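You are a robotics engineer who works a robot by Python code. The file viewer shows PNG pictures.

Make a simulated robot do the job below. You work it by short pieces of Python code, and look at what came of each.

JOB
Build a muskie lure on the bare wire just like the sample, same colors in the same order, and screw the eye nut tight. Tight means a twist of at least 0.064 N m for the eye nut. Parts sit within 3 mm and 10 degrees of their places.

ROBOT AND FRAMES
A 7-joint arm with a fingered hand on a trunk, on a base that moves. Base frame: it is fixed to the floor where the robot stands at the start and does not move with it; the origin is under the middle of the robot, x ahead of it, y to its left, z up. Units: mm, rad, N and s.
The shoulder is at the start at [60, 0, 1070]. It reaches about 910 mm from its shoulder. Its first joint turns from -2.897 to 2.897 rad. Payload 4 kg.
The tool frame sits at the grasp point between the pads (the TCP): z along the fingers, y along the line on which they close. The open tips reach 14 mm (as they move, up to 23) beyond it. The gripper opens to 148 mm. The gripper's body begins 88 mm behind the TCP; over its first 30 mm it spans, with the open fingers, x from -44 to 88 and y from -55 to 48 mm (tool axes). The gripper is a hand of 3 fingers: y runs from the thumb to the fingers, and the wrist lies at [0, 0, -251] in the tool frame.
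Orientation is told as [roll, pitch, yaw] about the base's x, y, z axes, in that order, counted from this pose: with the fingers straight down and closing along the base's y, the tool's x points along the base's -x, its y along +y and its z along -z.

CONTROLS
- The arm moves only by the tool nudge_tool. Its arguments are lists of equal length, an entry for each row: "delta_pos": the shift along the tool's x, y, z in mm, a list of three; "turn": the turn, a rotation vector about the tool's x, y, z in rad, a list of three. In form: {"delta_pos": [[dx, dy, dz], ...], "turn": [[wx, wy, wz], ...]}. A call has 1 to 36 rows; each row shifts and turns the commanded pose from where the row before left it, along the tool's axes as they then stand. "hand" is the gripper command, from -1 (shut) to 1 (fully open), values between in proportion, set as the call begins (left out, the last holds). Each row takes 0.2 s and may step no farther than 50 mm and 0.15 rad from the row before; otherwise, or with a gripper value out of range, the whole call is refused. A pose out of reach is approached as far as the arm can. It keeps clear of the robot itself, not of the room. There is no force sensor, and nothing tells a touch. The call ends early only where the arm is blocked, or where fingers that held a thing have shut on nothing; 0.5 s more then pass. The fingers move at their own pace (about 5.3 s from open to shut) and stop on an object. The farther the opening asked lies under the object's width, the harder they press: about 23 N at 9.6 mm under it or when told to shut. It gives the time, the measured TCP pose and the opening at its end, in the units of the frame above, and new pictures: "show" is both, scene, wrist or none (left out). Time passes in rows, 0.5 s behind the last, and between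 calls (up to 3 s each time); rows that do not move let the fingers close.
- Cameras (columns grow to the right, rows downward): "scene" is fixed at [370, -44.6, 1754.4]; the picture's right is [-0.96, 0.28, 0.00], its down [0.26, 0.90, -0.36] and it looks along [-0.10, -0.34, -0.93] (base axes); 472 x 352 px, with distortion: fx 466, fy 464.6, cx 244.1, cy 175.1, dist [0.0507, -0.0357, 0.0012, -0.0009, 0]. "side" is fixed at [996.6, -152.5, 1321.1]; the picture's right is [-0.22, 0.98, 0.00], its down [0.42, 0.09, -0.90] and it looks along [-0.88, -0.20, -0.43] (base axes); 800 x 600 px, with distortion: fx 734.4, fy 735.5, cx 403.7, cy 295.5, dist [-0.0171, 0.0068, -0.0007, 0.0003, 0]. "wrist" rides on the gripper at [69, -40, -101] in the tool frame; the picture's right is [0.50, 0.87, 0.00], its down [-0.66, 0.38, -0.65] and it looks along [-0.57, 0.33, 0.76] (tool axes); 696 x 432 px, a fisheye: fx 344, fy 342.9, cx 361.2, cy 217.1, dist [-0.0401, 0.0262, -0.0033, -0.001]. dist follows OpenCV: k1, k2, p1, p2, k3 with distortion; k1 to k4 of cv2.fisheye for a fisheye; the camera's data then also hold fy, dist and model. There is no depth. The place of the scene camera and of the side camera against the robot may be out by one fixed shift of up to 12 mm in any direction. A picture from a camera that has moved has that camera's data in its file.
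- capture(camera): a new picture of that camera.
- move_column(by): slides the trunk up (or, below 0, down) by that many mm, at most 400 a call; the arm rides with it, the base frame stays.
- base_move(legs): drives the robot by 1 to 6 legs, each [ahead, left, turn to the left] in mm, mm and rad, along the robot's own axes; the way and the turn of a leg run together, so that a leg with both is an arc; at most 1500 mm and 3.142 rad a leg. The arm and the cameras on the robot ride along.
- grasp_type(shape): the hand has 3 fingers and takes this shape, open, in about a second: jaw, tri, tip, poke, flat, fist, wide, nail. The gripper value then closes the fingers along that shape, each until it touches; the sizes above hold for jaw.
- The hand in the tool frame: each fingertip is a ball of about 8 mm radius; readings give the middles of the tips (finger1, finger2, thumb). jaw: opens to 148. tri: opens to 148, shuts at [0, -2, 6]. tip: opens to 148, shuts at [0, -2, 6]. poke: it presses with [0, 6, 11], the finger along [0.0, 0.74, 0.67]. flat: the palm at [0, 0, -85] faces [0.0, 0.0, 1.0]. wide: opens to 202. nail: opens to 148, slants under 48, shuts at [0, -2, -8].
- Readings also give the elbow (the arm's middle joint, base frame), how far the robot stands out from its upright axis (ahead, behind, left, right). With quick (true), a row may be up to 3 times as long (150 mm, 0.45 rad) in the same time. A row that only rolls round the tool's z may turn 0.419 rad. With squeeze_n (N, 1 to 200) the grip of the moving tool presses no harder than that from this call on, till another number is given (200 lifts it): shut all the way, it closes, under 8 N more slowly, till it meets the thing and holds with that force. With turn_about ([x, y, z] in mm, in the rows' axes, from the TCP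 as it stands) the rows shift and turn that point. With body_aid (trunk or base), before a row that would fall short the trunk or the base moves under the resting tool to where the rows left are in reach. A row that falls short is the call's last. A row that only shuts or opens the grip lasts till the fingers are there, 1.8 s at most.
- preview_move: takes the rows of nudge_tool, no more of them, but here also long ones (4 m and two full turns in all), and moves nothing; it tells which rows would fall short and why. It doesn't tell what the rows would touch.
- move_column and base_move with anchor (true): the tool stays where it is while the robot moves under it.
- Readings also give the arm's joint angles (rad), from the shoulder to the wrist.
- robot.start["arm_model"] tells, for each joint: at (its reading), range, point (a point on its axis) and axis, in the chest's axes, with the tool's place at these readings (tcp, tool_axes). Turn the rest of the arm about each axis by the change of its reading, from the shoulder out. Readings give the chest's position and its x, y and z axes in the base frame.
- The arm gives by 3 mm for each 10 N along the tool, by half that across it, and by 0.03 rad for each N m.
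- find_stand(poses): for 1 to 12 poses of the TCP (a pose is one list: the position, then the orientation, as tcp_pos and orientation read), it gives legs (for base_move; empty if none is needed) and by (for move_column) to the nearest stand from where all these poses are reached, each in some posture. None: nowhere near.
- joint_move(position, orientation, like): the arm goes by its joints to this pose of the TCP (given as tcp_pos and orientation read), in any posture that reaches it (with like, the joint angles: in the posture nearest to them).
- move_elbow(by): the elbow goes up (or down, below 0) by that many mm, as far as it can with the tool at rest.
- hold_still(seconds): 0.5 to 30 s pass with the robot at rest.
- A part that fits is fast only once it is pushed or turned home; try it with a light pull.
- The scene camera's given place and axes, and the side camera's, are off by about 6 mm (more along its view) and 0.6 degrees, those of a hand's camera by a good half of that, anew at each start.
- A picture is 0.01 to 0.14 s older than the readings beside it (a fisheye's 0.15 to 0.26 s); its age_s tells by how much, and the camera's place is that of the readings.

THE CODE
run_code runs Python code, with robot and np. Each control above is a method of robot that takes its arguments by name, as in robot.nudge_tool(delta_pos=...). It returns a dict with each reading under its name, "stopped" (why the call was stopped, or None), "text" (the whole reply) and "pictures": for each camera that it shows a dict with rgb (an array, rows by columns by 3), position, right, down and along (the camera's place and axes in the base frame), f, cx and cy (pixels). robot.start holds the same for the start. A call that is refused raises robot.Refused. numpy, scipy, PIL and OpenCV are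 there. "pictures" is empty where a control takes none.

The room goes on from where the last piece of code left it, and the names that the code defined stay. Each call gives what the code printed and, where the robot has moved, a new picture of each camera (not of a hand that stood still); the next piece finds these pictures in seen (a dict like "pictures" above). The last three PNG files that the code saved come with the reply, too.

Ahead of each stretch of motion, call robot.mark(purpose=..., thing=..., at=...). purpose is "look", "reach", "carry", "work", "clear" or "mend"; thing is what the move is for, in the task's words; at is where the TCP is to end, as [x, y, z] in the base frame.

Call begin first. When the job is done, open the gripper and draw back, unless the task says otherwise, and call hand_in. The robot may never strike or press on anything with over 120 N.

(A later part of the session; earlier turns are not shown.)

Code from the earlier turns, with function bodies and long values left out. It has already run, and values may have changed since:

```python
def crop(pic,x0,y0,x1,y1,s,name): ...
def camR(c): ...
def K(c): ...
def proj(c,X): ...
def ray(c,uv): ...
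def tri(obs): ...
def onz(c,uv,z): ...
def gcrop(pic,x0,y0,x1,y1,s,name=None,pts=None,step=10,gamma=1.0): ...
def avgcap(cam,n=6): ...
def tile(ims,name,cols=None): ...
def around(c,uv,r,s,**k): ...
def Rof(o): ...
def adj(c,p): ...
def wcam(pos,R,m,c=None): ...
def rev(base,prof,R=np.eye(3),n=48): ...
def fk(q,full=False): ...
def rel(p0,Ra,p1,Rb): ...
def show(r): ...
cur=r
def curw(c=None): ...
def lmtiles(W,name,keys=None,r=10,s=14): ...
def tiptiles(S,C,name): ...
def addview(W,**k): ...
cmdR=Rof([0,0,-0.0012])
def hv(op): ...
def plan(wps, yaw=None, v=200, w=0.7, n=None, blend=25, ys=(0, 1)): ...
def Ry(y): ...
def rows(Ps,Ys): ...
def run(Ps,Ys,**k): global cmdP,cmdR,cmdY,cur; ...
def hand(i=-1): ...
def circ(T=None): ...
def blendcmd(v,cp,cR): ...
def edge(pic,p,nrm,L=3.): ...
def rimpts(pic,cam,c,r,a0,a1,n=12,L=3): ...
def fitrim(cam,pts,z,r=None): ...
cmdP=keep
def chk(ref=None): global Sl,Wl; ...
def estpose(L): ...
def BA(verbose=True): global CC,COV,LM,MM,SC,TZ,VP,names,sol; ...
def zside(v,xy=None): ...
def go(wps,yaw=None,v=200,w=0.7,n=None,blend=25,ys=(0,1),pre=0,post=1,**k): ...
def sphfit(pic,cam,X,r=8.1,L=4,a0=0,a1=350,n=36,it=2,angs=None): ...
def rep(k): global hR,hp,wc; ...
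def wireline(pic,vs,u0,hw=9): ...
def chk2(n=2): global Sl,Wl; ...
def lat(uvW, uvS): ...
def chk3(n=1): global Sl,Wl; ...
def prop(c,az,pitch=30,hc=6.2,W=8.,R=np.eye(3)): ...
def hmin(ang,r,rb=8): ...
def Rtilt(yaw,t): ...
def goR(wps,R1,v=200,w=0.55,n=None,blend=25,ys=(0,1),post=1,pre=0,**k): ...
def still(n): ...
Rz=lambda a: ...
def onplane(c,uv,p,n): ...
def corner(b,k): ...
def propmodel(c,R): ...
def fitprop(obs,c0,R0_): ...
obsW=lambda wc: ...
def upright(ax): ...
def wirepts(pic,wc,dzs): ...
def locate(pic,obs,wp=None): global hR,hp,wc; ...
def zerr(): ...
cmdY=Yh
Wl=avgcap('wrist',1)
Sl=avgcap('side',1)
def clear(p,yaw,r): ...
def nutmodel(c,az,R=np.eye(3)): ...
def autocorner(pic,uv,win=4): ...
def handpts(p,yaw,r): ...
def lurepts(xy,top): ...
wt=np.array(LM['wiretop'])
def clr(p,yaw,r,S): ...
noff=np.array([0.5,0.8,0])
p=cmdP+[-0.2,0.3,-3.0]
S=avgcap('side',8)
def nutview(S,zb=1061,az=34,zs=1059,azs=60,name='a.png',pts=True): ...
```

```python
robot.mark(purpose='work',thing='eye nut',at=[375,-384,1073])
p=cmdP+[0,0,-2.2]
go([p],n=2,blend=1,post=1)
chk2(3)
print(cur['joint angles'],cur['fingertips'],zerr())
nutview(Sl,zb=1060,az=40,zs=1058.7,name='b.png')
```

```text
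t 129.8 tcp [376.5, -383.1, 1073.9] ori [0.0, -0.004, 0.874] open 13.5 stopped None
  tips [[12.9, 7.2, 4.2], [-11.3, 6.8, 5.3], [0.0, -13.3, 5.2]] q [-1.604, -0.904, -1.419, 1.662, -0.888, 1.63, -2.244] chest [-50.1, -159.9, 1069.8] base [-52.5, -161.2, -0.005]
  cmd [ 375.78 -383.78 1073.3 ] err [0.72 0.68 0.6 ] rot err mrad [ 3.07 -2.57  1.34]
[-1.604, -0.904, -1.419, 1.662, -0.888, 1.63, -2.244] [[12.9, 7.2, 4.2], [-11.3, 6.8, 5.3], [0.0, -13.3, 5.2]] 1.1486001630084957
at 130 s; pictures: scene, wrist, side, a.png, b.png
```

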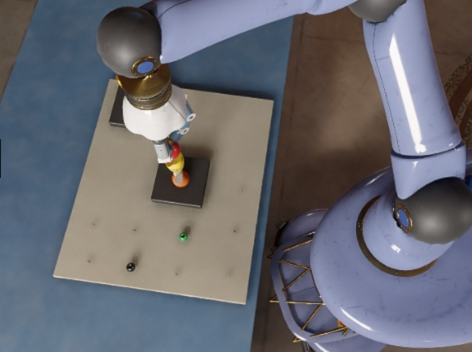

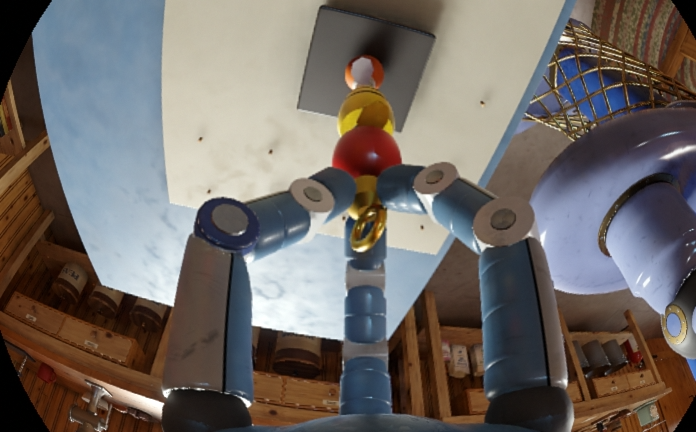

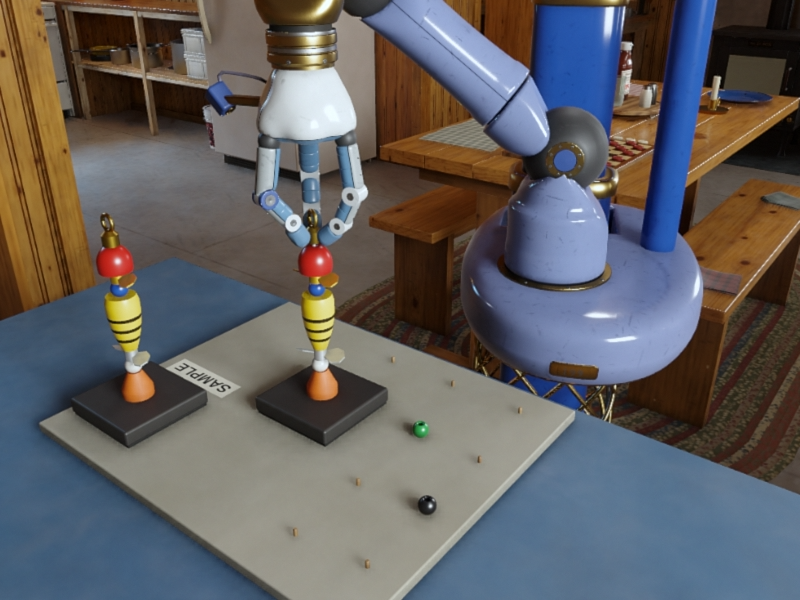

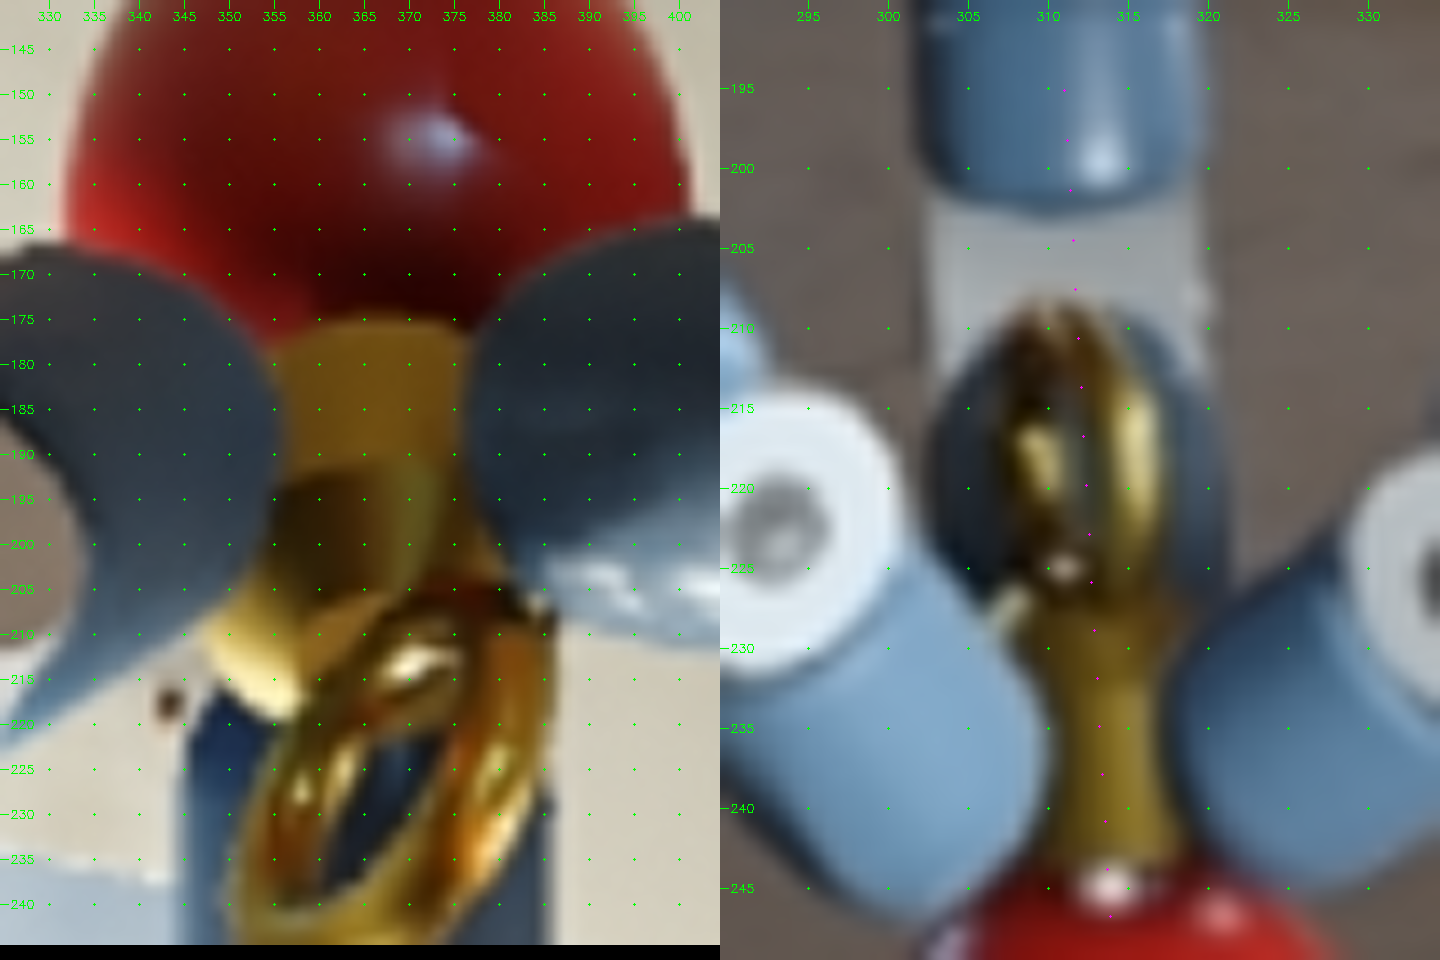

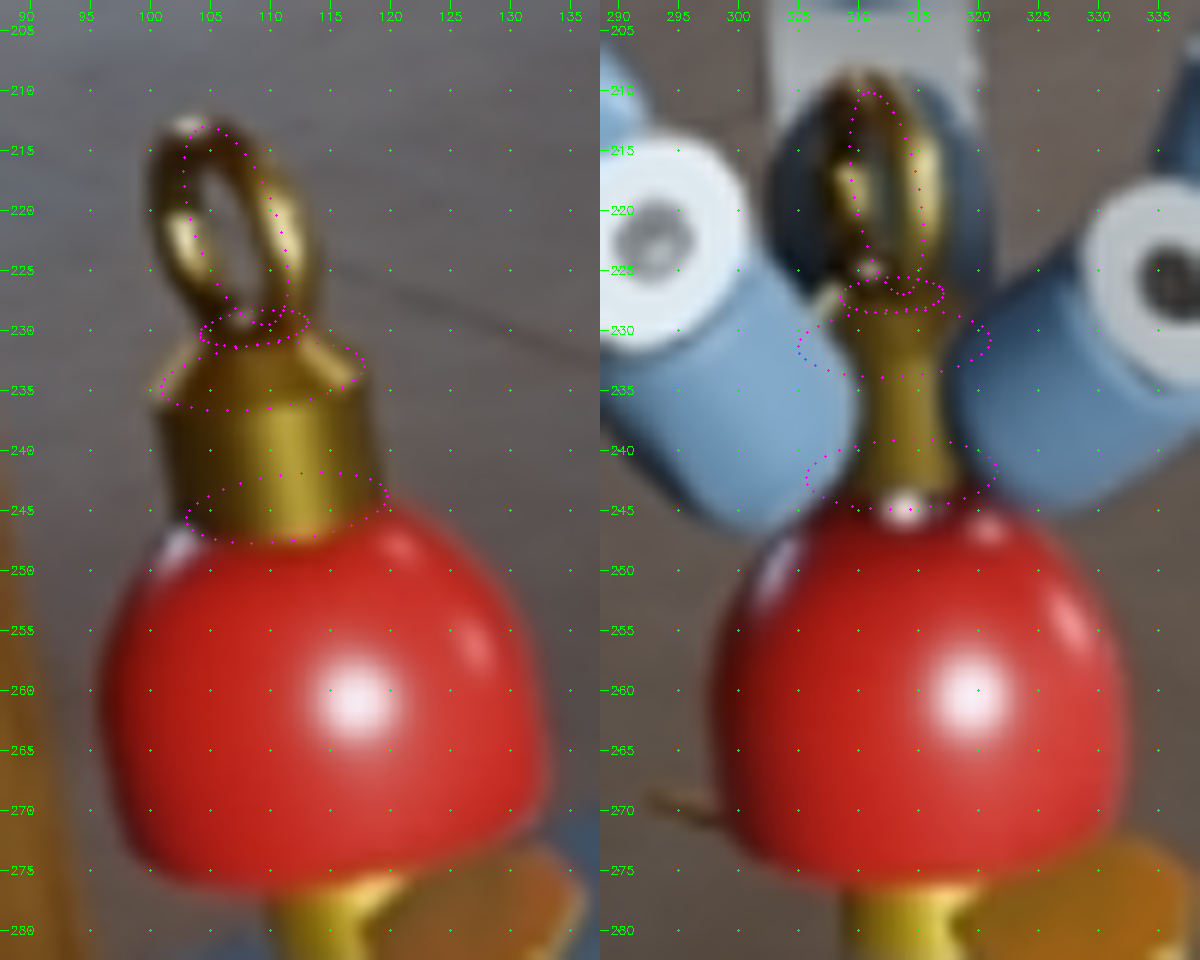

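```python
W3,S3=Wl,Sl
def screw(ddeg,dz,ax1,off,step=0.3,post=1,pre=0,**k):
    y0=cmdY; y1=cmdY+np.radians(ddeg); ax0=cmdP+cmdR@off
    for st in (step,0.148):
        n=int(np.ceil(abs(y1-y0)/st))+1
        w=np.ones(n); w[0]=w[-1]=.5; u=np.cumsum(w)/w.sum()
        Ys=y0+(y1-y0)*u
        Ps=[np.r_[ax0[:2]*(1-t)+np.array(ax1)*t,ax0[2]+dz*t]-Ry(y)@off for t,y in zip(u,Ys)]
        try: return run([cmdP]*pre+Ps+[Ps[-1]]*post,[cmdY]*pre+list(Ys)+[Ys[-1]]*post,**k)
        except robot.Refused as e: print('refused',str(e)[:300])
screw(-240,-1.0,[375.0,-383.9],noff)
chk2(3)
print(cur['joint angles'],cur['fingertips'],zerr())
nutview(Sl,zb=1060,az=40-240,zs=1058.7,name='b.png')
```

```text
t 133.2 tcp [375.5, -383.0, 1073.1] ori [-0.002, 0.0, 2.958] open 12.8 stopped None
  tips [[11.4, 7.2, 4.8], [-11.3, 6.8, 5.3], [0.4, -12.2, 5.2]] q [-1.831, -0.333, -2.187, 1.669, -0.281, 1.288, 1.452] chest [-50.3, -159.8, 1070.2] base [-52.5, -161.2, -0.005]
  cmd [ 374.65 -383.03 1072.3 ] err [0.85 0.03 0.8 ] rot err mrad [ 1.97 -0.36 -9.06]
[-1.831, -0.333, -2.187, 1.669, -0.281, 1.288, 1.452] [[11.4, 7.2, 4.8], [-11.3, 6.8, 5.3], [0.4, -12.2, 5.2]] 1.2878883700711867
at 133 s; pictures: scene, wrist, side, a.png, b.png
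```

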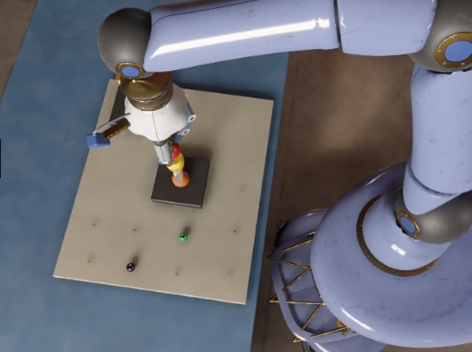

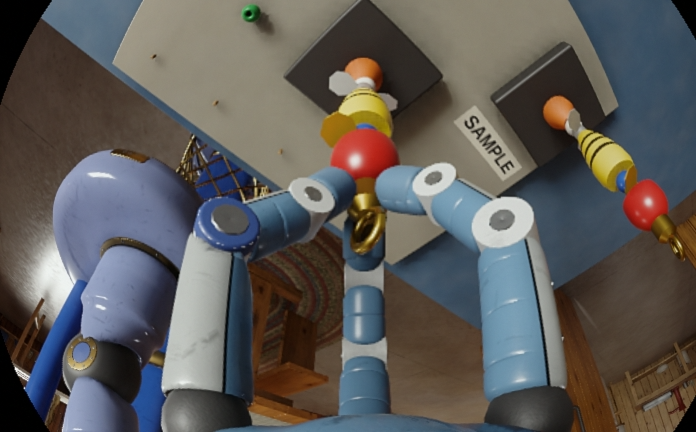

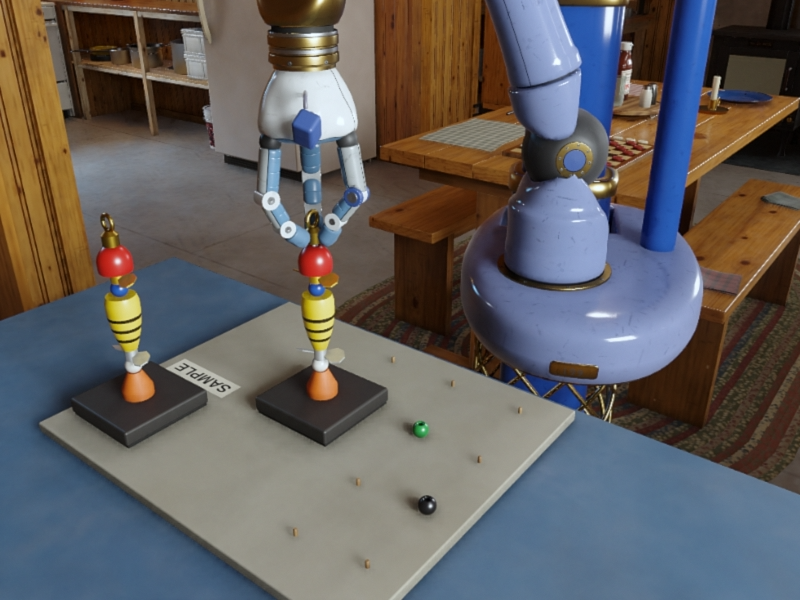

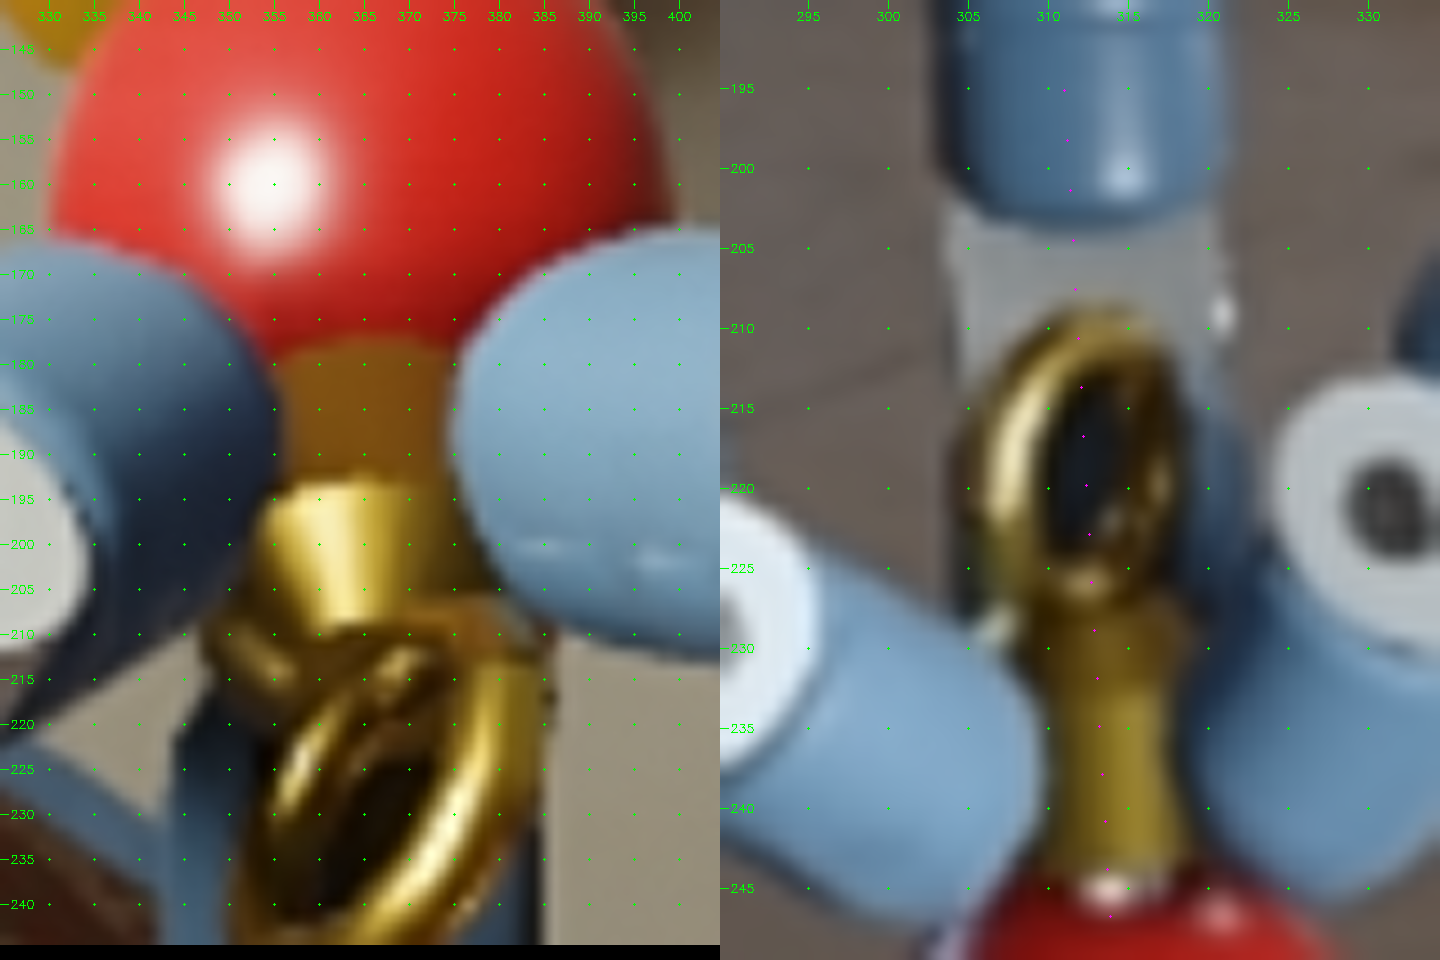

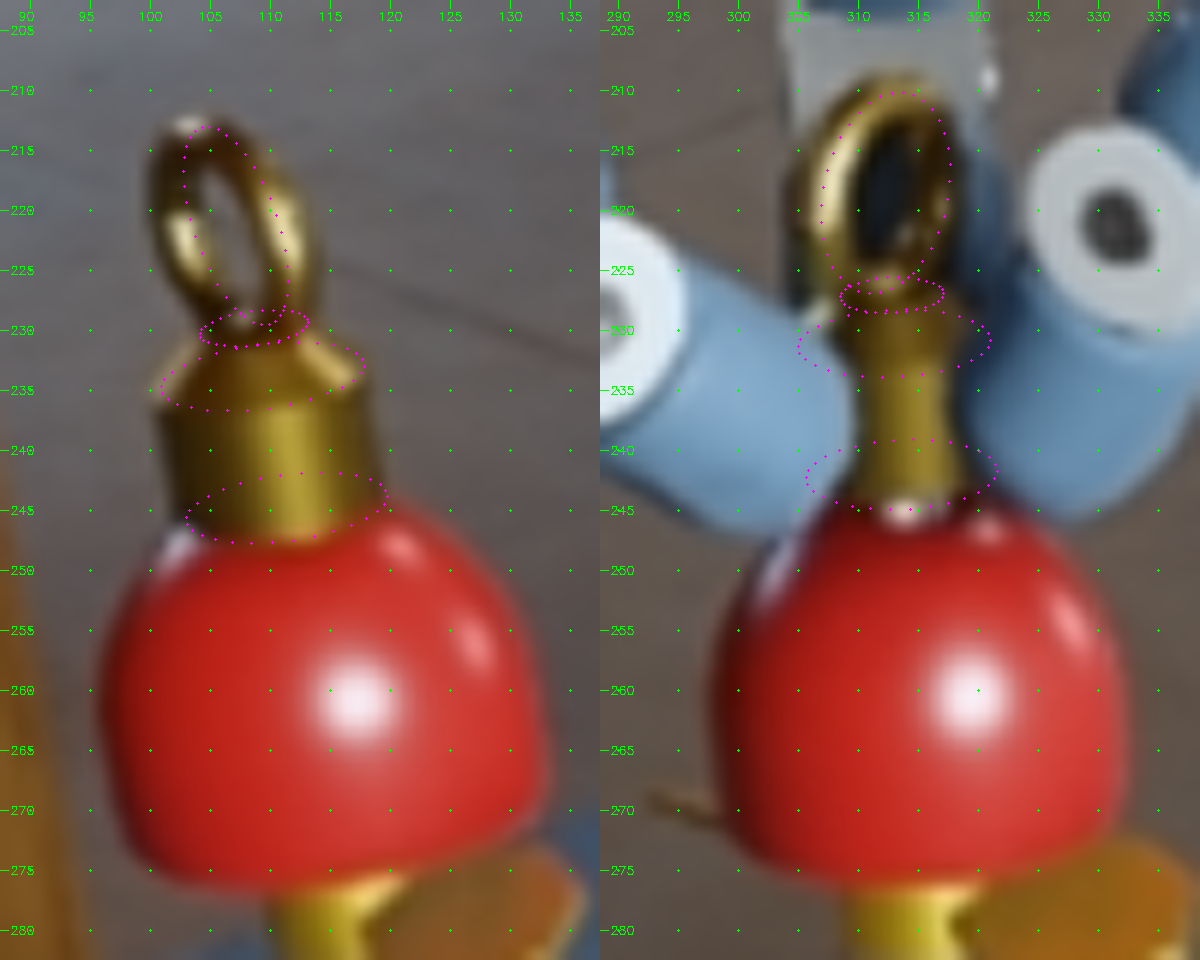

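```python
W4,S4=Wl,Sl
print(cur["joints allow a turn about the tool's z of"], cur['elbow'])
noff=np.array([0.35,0.55,0])
screw(-75,-0.25,[375.0,-384.0],noff)
chk2(3)
print(cur['joint angles'],cur['fingertips'],zerr(),cur["joints allow a turn about the tool's z of"], cur['elbow'])
nutview(Sl,zb=1060,az=40-315,zs=1058.7,name='b.png')
```

```text
[1.571, -5.061] [73.3, -278.5, 1381.7]
t 134.8 tcp [375.3, -382.8, 1073.4] ori [-0.002, 0.003, 1.656] open 13.2 stopped None
  tips [[12.8, 6.5, 5.2], [-11.3, 6.8, 5.3], [-0.3, -13.2, 4.7]] q [-1.857, -0.319, -2.222, 1.67, -0.265, 1.281, 2.74] chest [-49.9, -159.8, 1069.8] base [-52.5, -161.2, -0.005]
  cmd [ 375.52 -383.6  1072.05] err [-0.22  0.8   1.35] rot err mrad [-2.82 -2.25 -2.06]
[-1.857, -0.319, -2.222, 1.67, -0.265, 1.281, 2.74] [[12.8, 6.5, 5.2], [-11.3, 6.8, 5.3], [-0.3, -13.2, 4.7]] 1.8853895246834327 [0.349, -6.283] [75.1, -275.9, 1379.7]
at 135 s; pictures: scene, wrist, side, a.png, b.png
```

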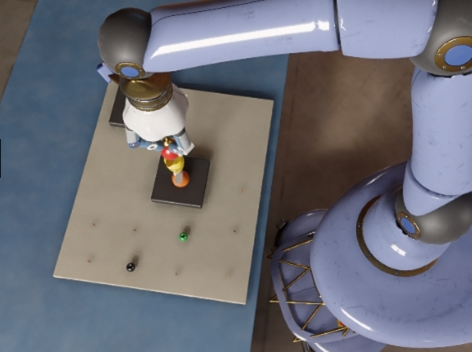

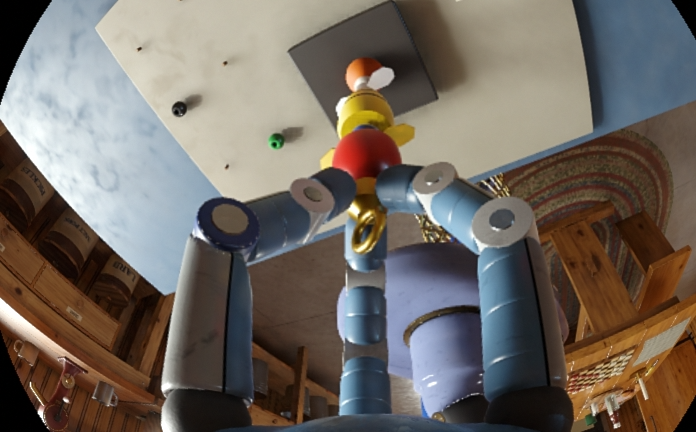

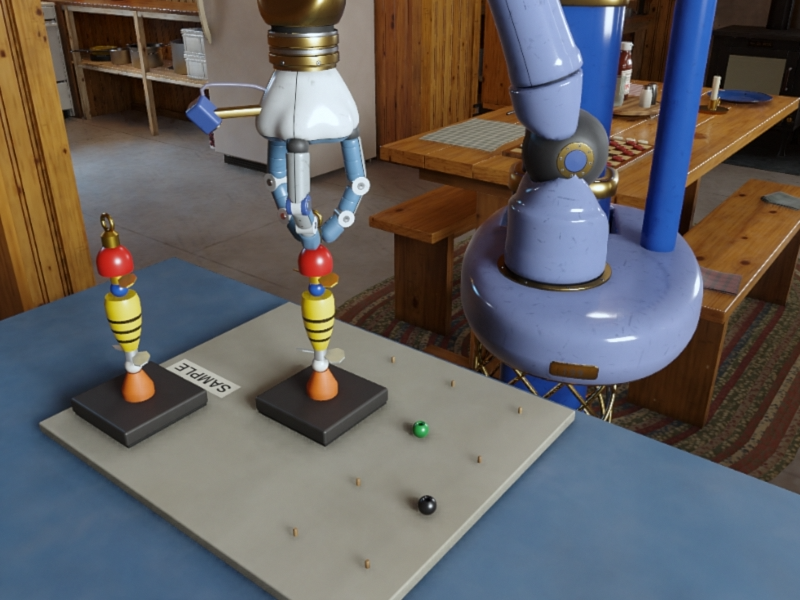

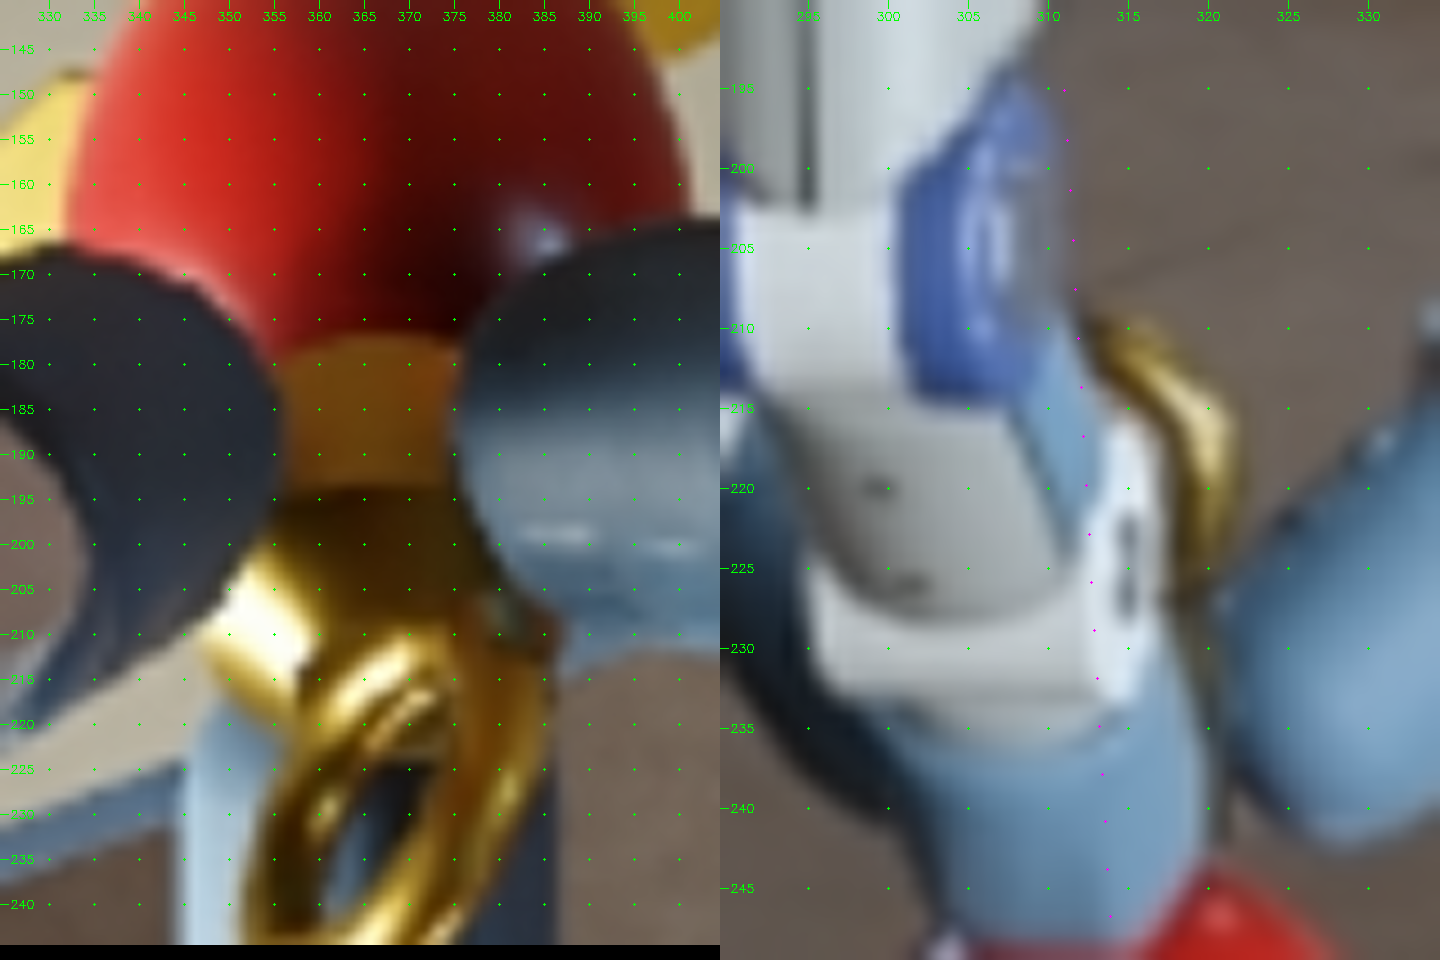

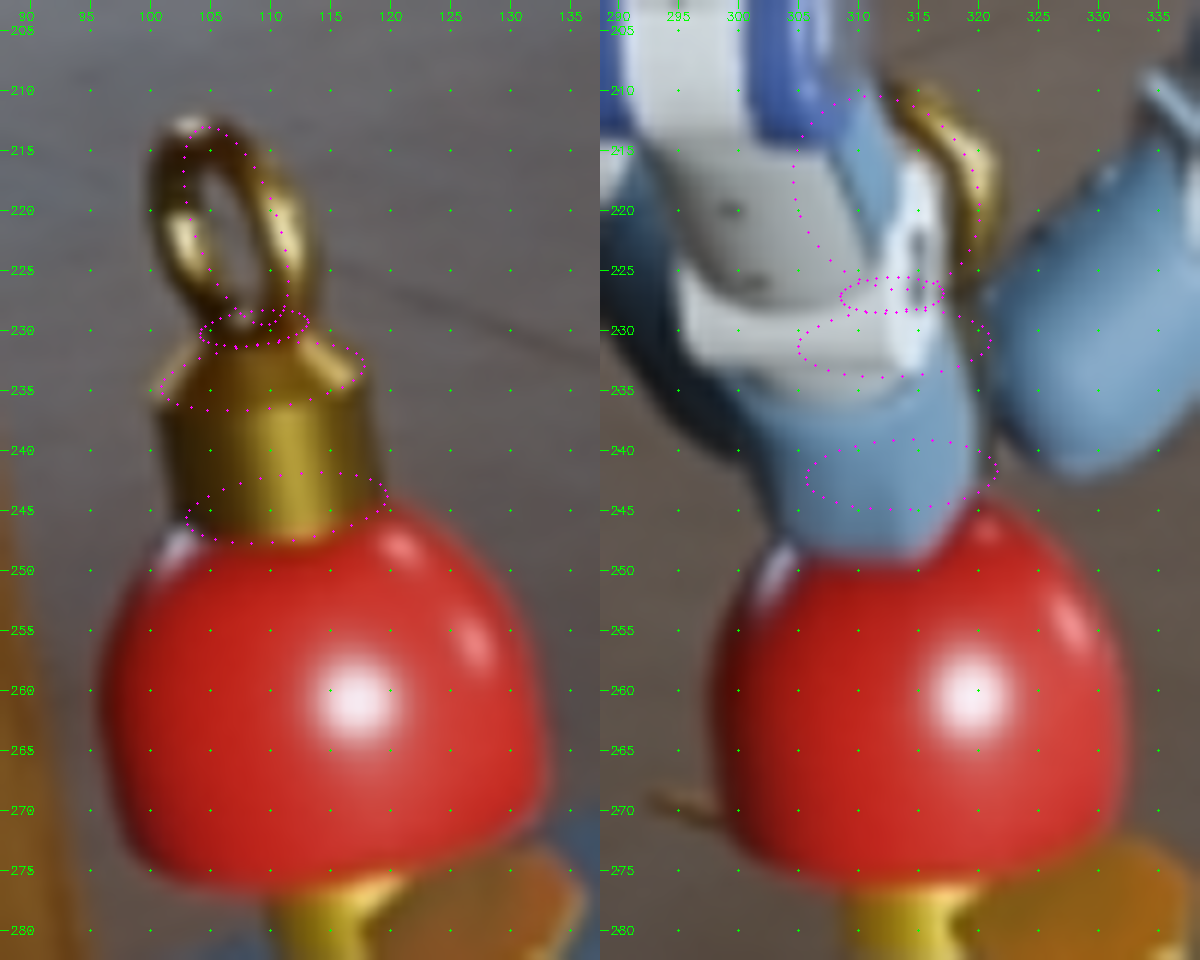

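```python
W5,S5=Wl,Sl
screw(315,0.0,[375.2,-384.0],noff,step=0.38,pre=2,post=1,hand=hv(28))
chk2(3)
print(cur['joint angles'],cur['fingertips'],zerr(),cur["joints allow a turn about the tool's z of"], cur['elbow'])
nutview(Sl,zb=1060,az=40-315,zs=1058.7,name='b.png')
```

```text
t 139.7 tcp [374.9, -383.4, 1073.5] ori [0.0, 0.003, 0.876] open 27.1 stopped None
  tips [[18.8, 11.2, 4.9], [-19.2, 11.1, 5.4], [-0.5, -21.9, 6.1]] q [-1.639, -1.033, -1.319, 1.665, -1.002, 1.738, -2.168] chest [-49.6, -159.7, 1072.3] base [-52.5, -161.2, -0.005]
  cmd [ 375.85 -384.09 1072.05] err [-0.95  0.69  1.45] rot err mrad [-2.3   1.92  3.34]
[-1.639, -1.033, -1.319, 1.665, -1.002, 1.738, -2.168] [[18.8, 11.2, 4.9], [-19.2, 11.1, 5.4], [-0.5, -21.9, 6.1]] 2.171361747483843 [5.76, -0.873] [62.1, -442.7, 1252.4]
at 140 s; pictures: scene, wrist, side, a.png, b.png
```

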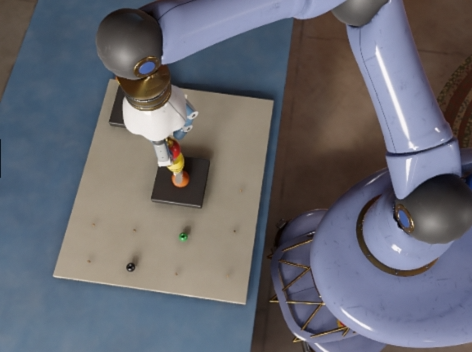

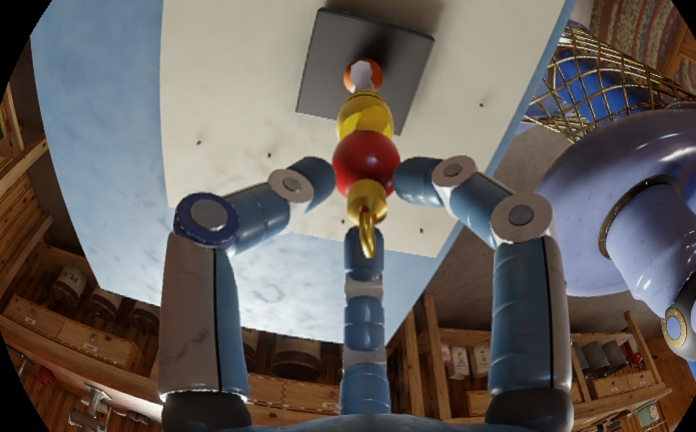

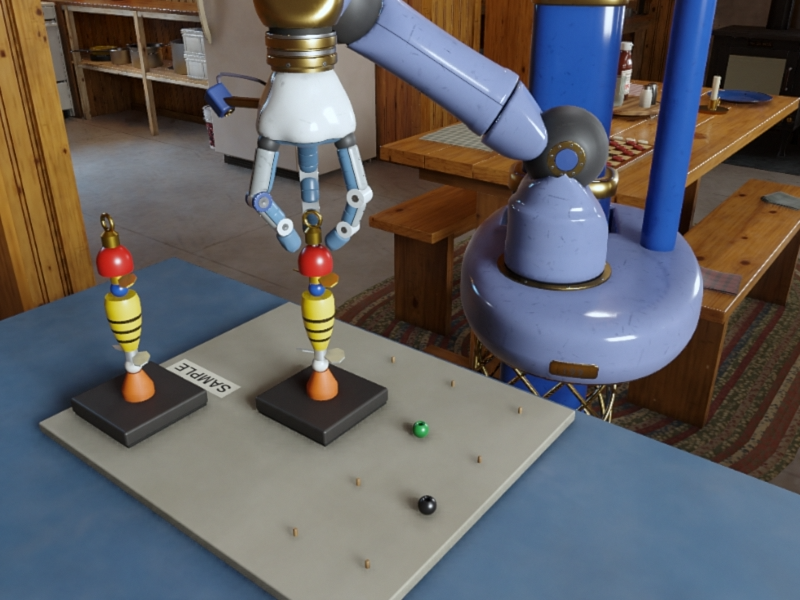

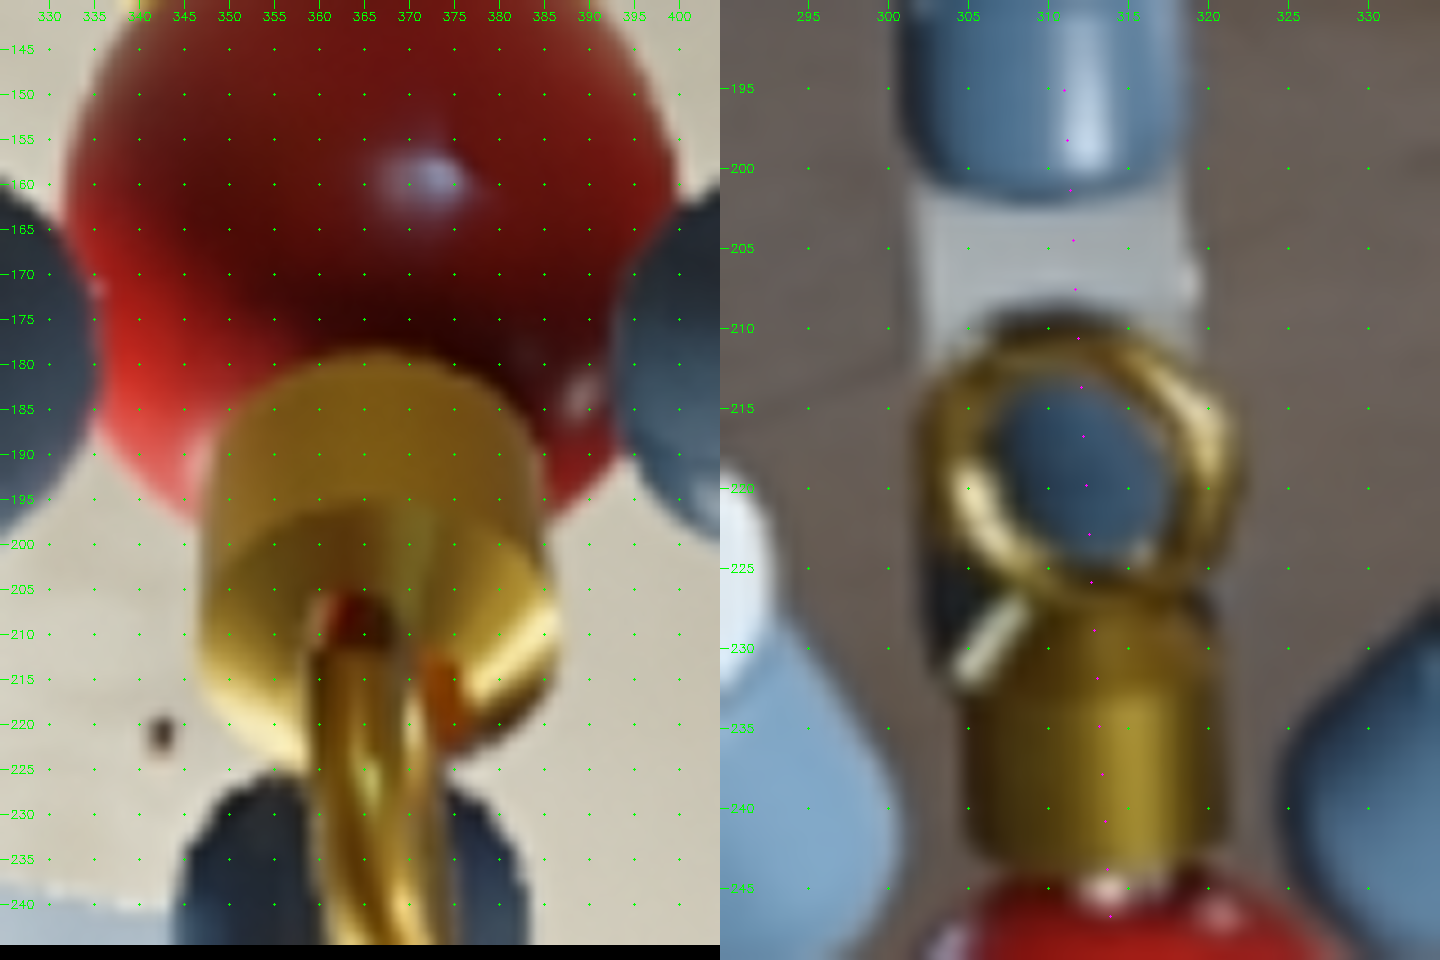

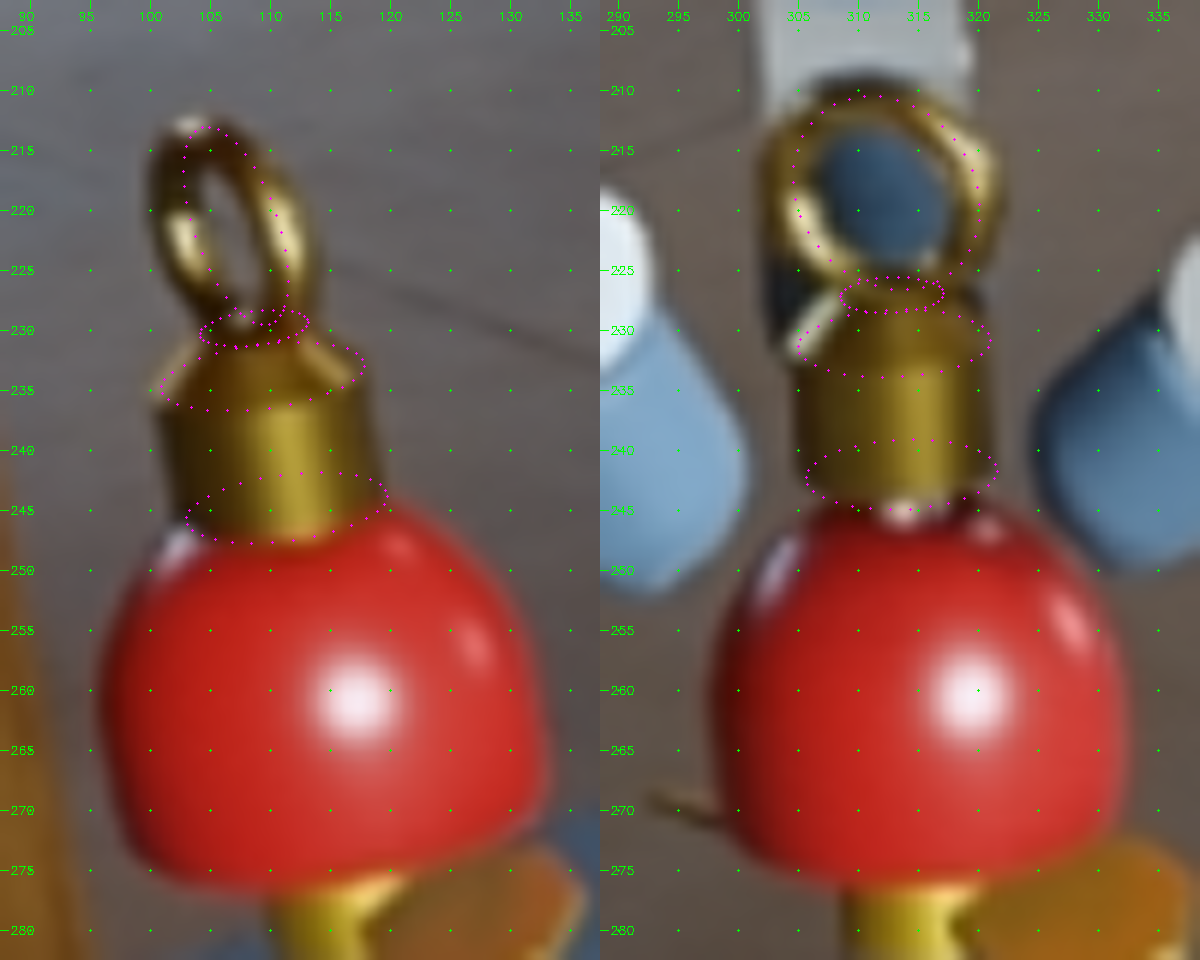

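```python
W6,S6=Wl,avgcap('side',8)
run(*still(2),hand=-1,squeeze_n=10)
W7=avgcap('wrist',2); print(circ())
if cur['opening']<15.5:
    screw(-320,-0.8,[375.0,-384.1],noff,step=0.3,post=1)
    chk2(3)
    print(cur['joint angles'],cur['fingertips'],zerr(),cur["joints allow a turn about the tool's z of"], cur['elbow'])
    tile([gcrop(W7,325,160,405,265,8,step=5),gcrop(Wl,325,160,405,265,8,step=5)],'a.png')
    nutview(Sl,zb=1060,az=40-315-320,zs=1058.7,name='b.png')
```

```text
t 141.3 tcp [375.3, -383.4, 1073.2] ori [0.001, 0.0, 0.871] open 7.7 stopped None
  tips [[12.4, 7.2, 6.4], [-11.0, 5.3, 6.0], [0.1, -11.4, 5.9]] q [-1.639, -1.033, -1.319, 1.665, -1.004, 1.738, -2.164] chest [-49.4, -159.7, 1072.3] base [-52.5, -161.2, -0.005]
  cmd [ 375.85 -384.09 1072.05] err [-0.55  0.69  1.15] rot err mrad [ 0.64  0.77 -1.66]
(array([1.1, 1.3]), np.float64(12.744038140679853))
t 146.0 tcp [376.1, -382.4, 1072.5] ori [-0.001, -0.002, 1.568] open 8.4 stopped None
  tips [[13.0, 6.7, 6.3], [-10.7, 7.4, 6.5], [0.1, -11.4, 5.9]] q [-1.869, -0.319, -2.239, 1.669, -0.258, 1.279, 2.824] chest [-48.9, -158.8, 1069.7] base [-52.5, -161.2, -0.005]
  cmd [ 375.55 -383.75 1071.25] err [0.55 1.35 1.25] rot err mrad [ 2.  -1.  -2.8]
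[-1.869, -0.319, -2.239, 1.669, -0.258, 1.279, 2.824] [[13.0, 6.7, 6.3], [-10.7, 7.4, 6.5], [0.1, -11.4, 5.9]] 1.5779202520652689 [0.175, -6.283] [75.7, -275.5, 1380.6]
at 146 s; pictures: scene, wrist, side, a.png, b.png
```

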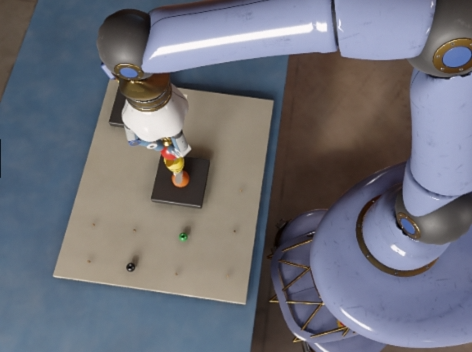

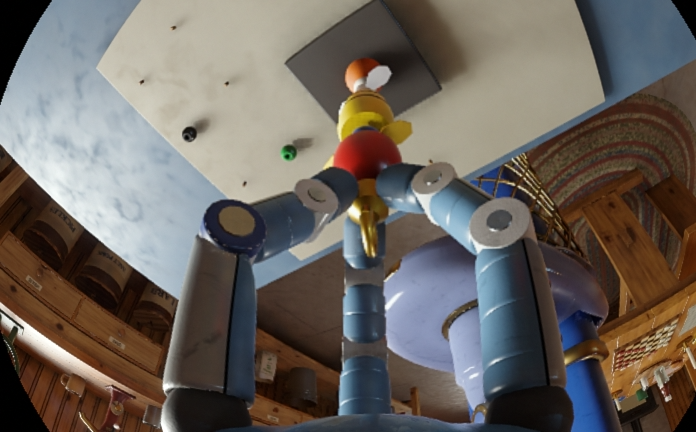

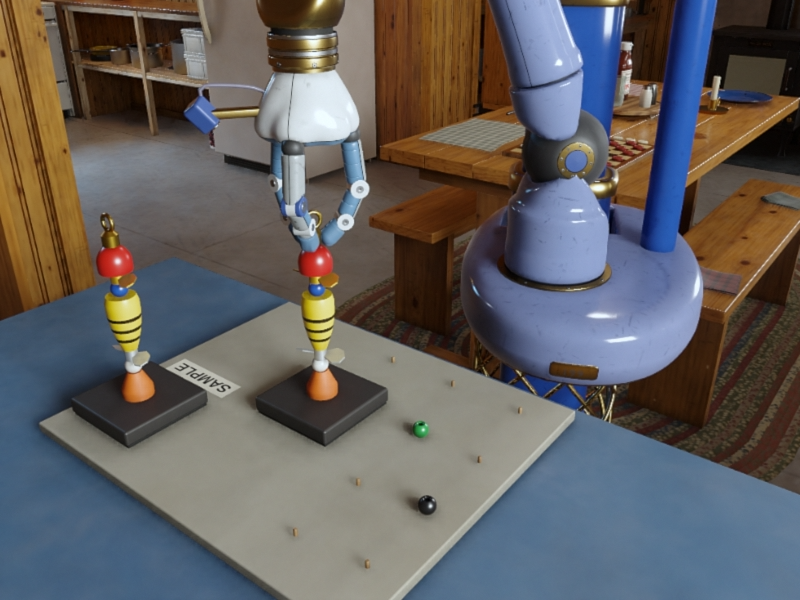

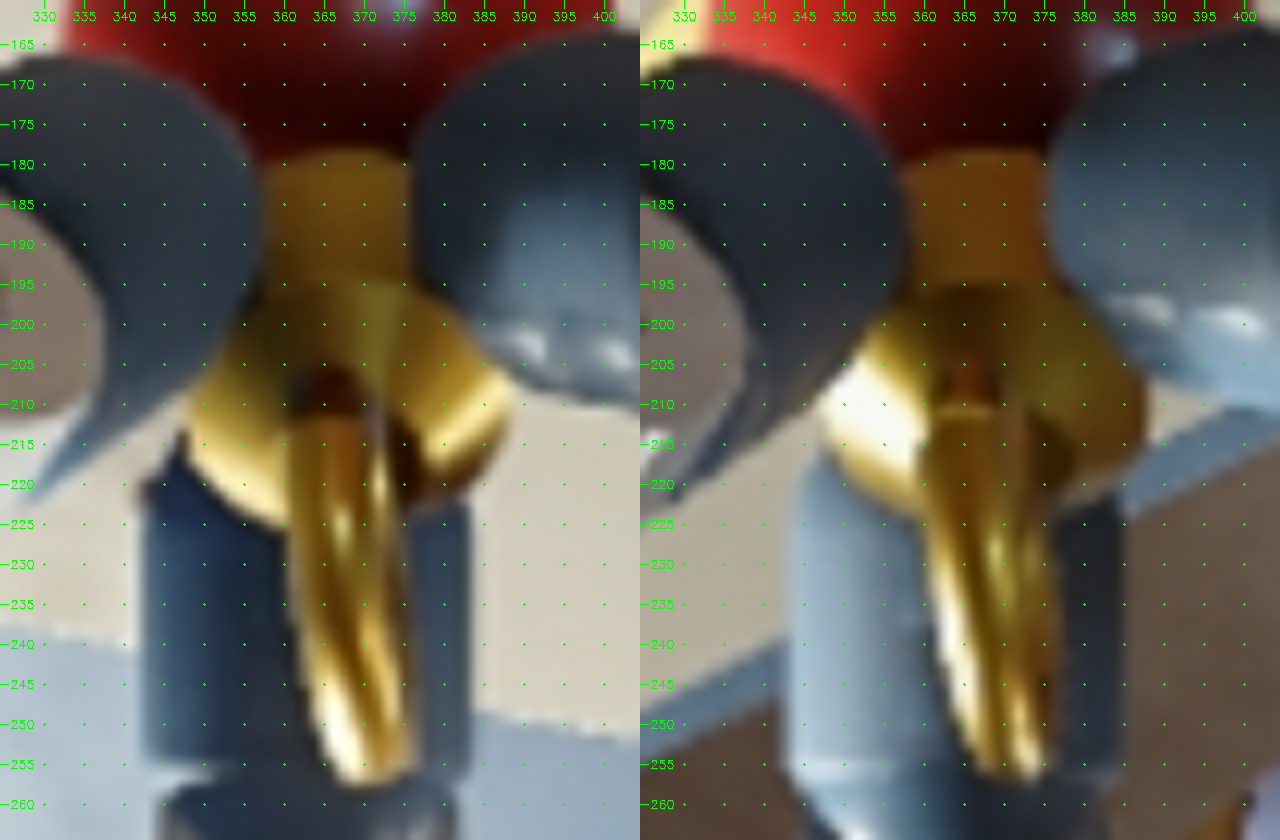

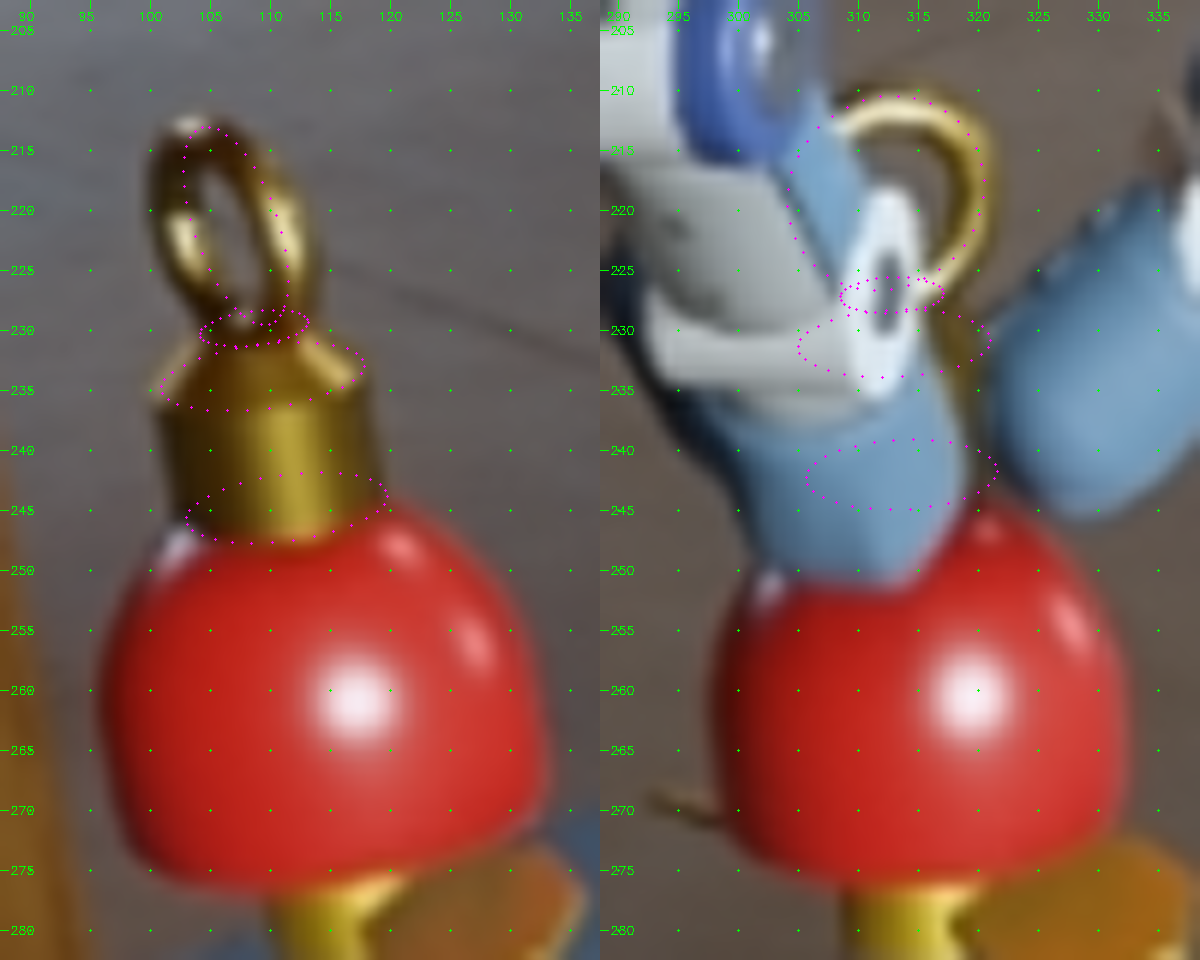

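```python
W8,S8=Wl,Sl
screw(320,0.0,[375.0,-384.1],noff,step=0.38,pre=2,post=1,hand=hv(28))
chk2(3); S9=avgcap('side',8); W9=Wl
print(cur['joint angles'],cur['fingertips'],zerr(),cur["joints allow a turn about the tool's z of"], cur['elbow'])
nutview(S9,zb=1059.5,az=40-315-320,zs=1058.7,name='b.png')
```

```text
t 150.8 tcp [376.4, -384.2, 1072.3] ori [0.003, 0.001, 0.877] open 27.8 stopped None
  tips [[19.0, 10.9, 5.8], [-18.5, 10.7, 5.9], [-0.2, -22.0, 6.0]] q [-1.641, -1.038, -1.316, 1.665, -1.005, 1.742, -2.166] chest [-49.4, -161.0, 1070.7] base [-52.5, -161.2, -0.005]
  cmd [ 375.65 -384.19 1071.25] err [ 0.75 -0.01  1.05] rot err mrad [1.16 2.94 4.33]
[-1.641, -1.038, -1.316, 1.665, -1.005, 1.742, -2.166] [[19.0, 10.9, 5.8], [-18.5, 10.7, 5.9], [-0.2, -22.0, 6.0]] 1.4029591459861877 [5.76, -0.873] [65.9, -442.5, 1248.6]
at 151 s; pictures: scene, wrist, side, a.png, b.png
```

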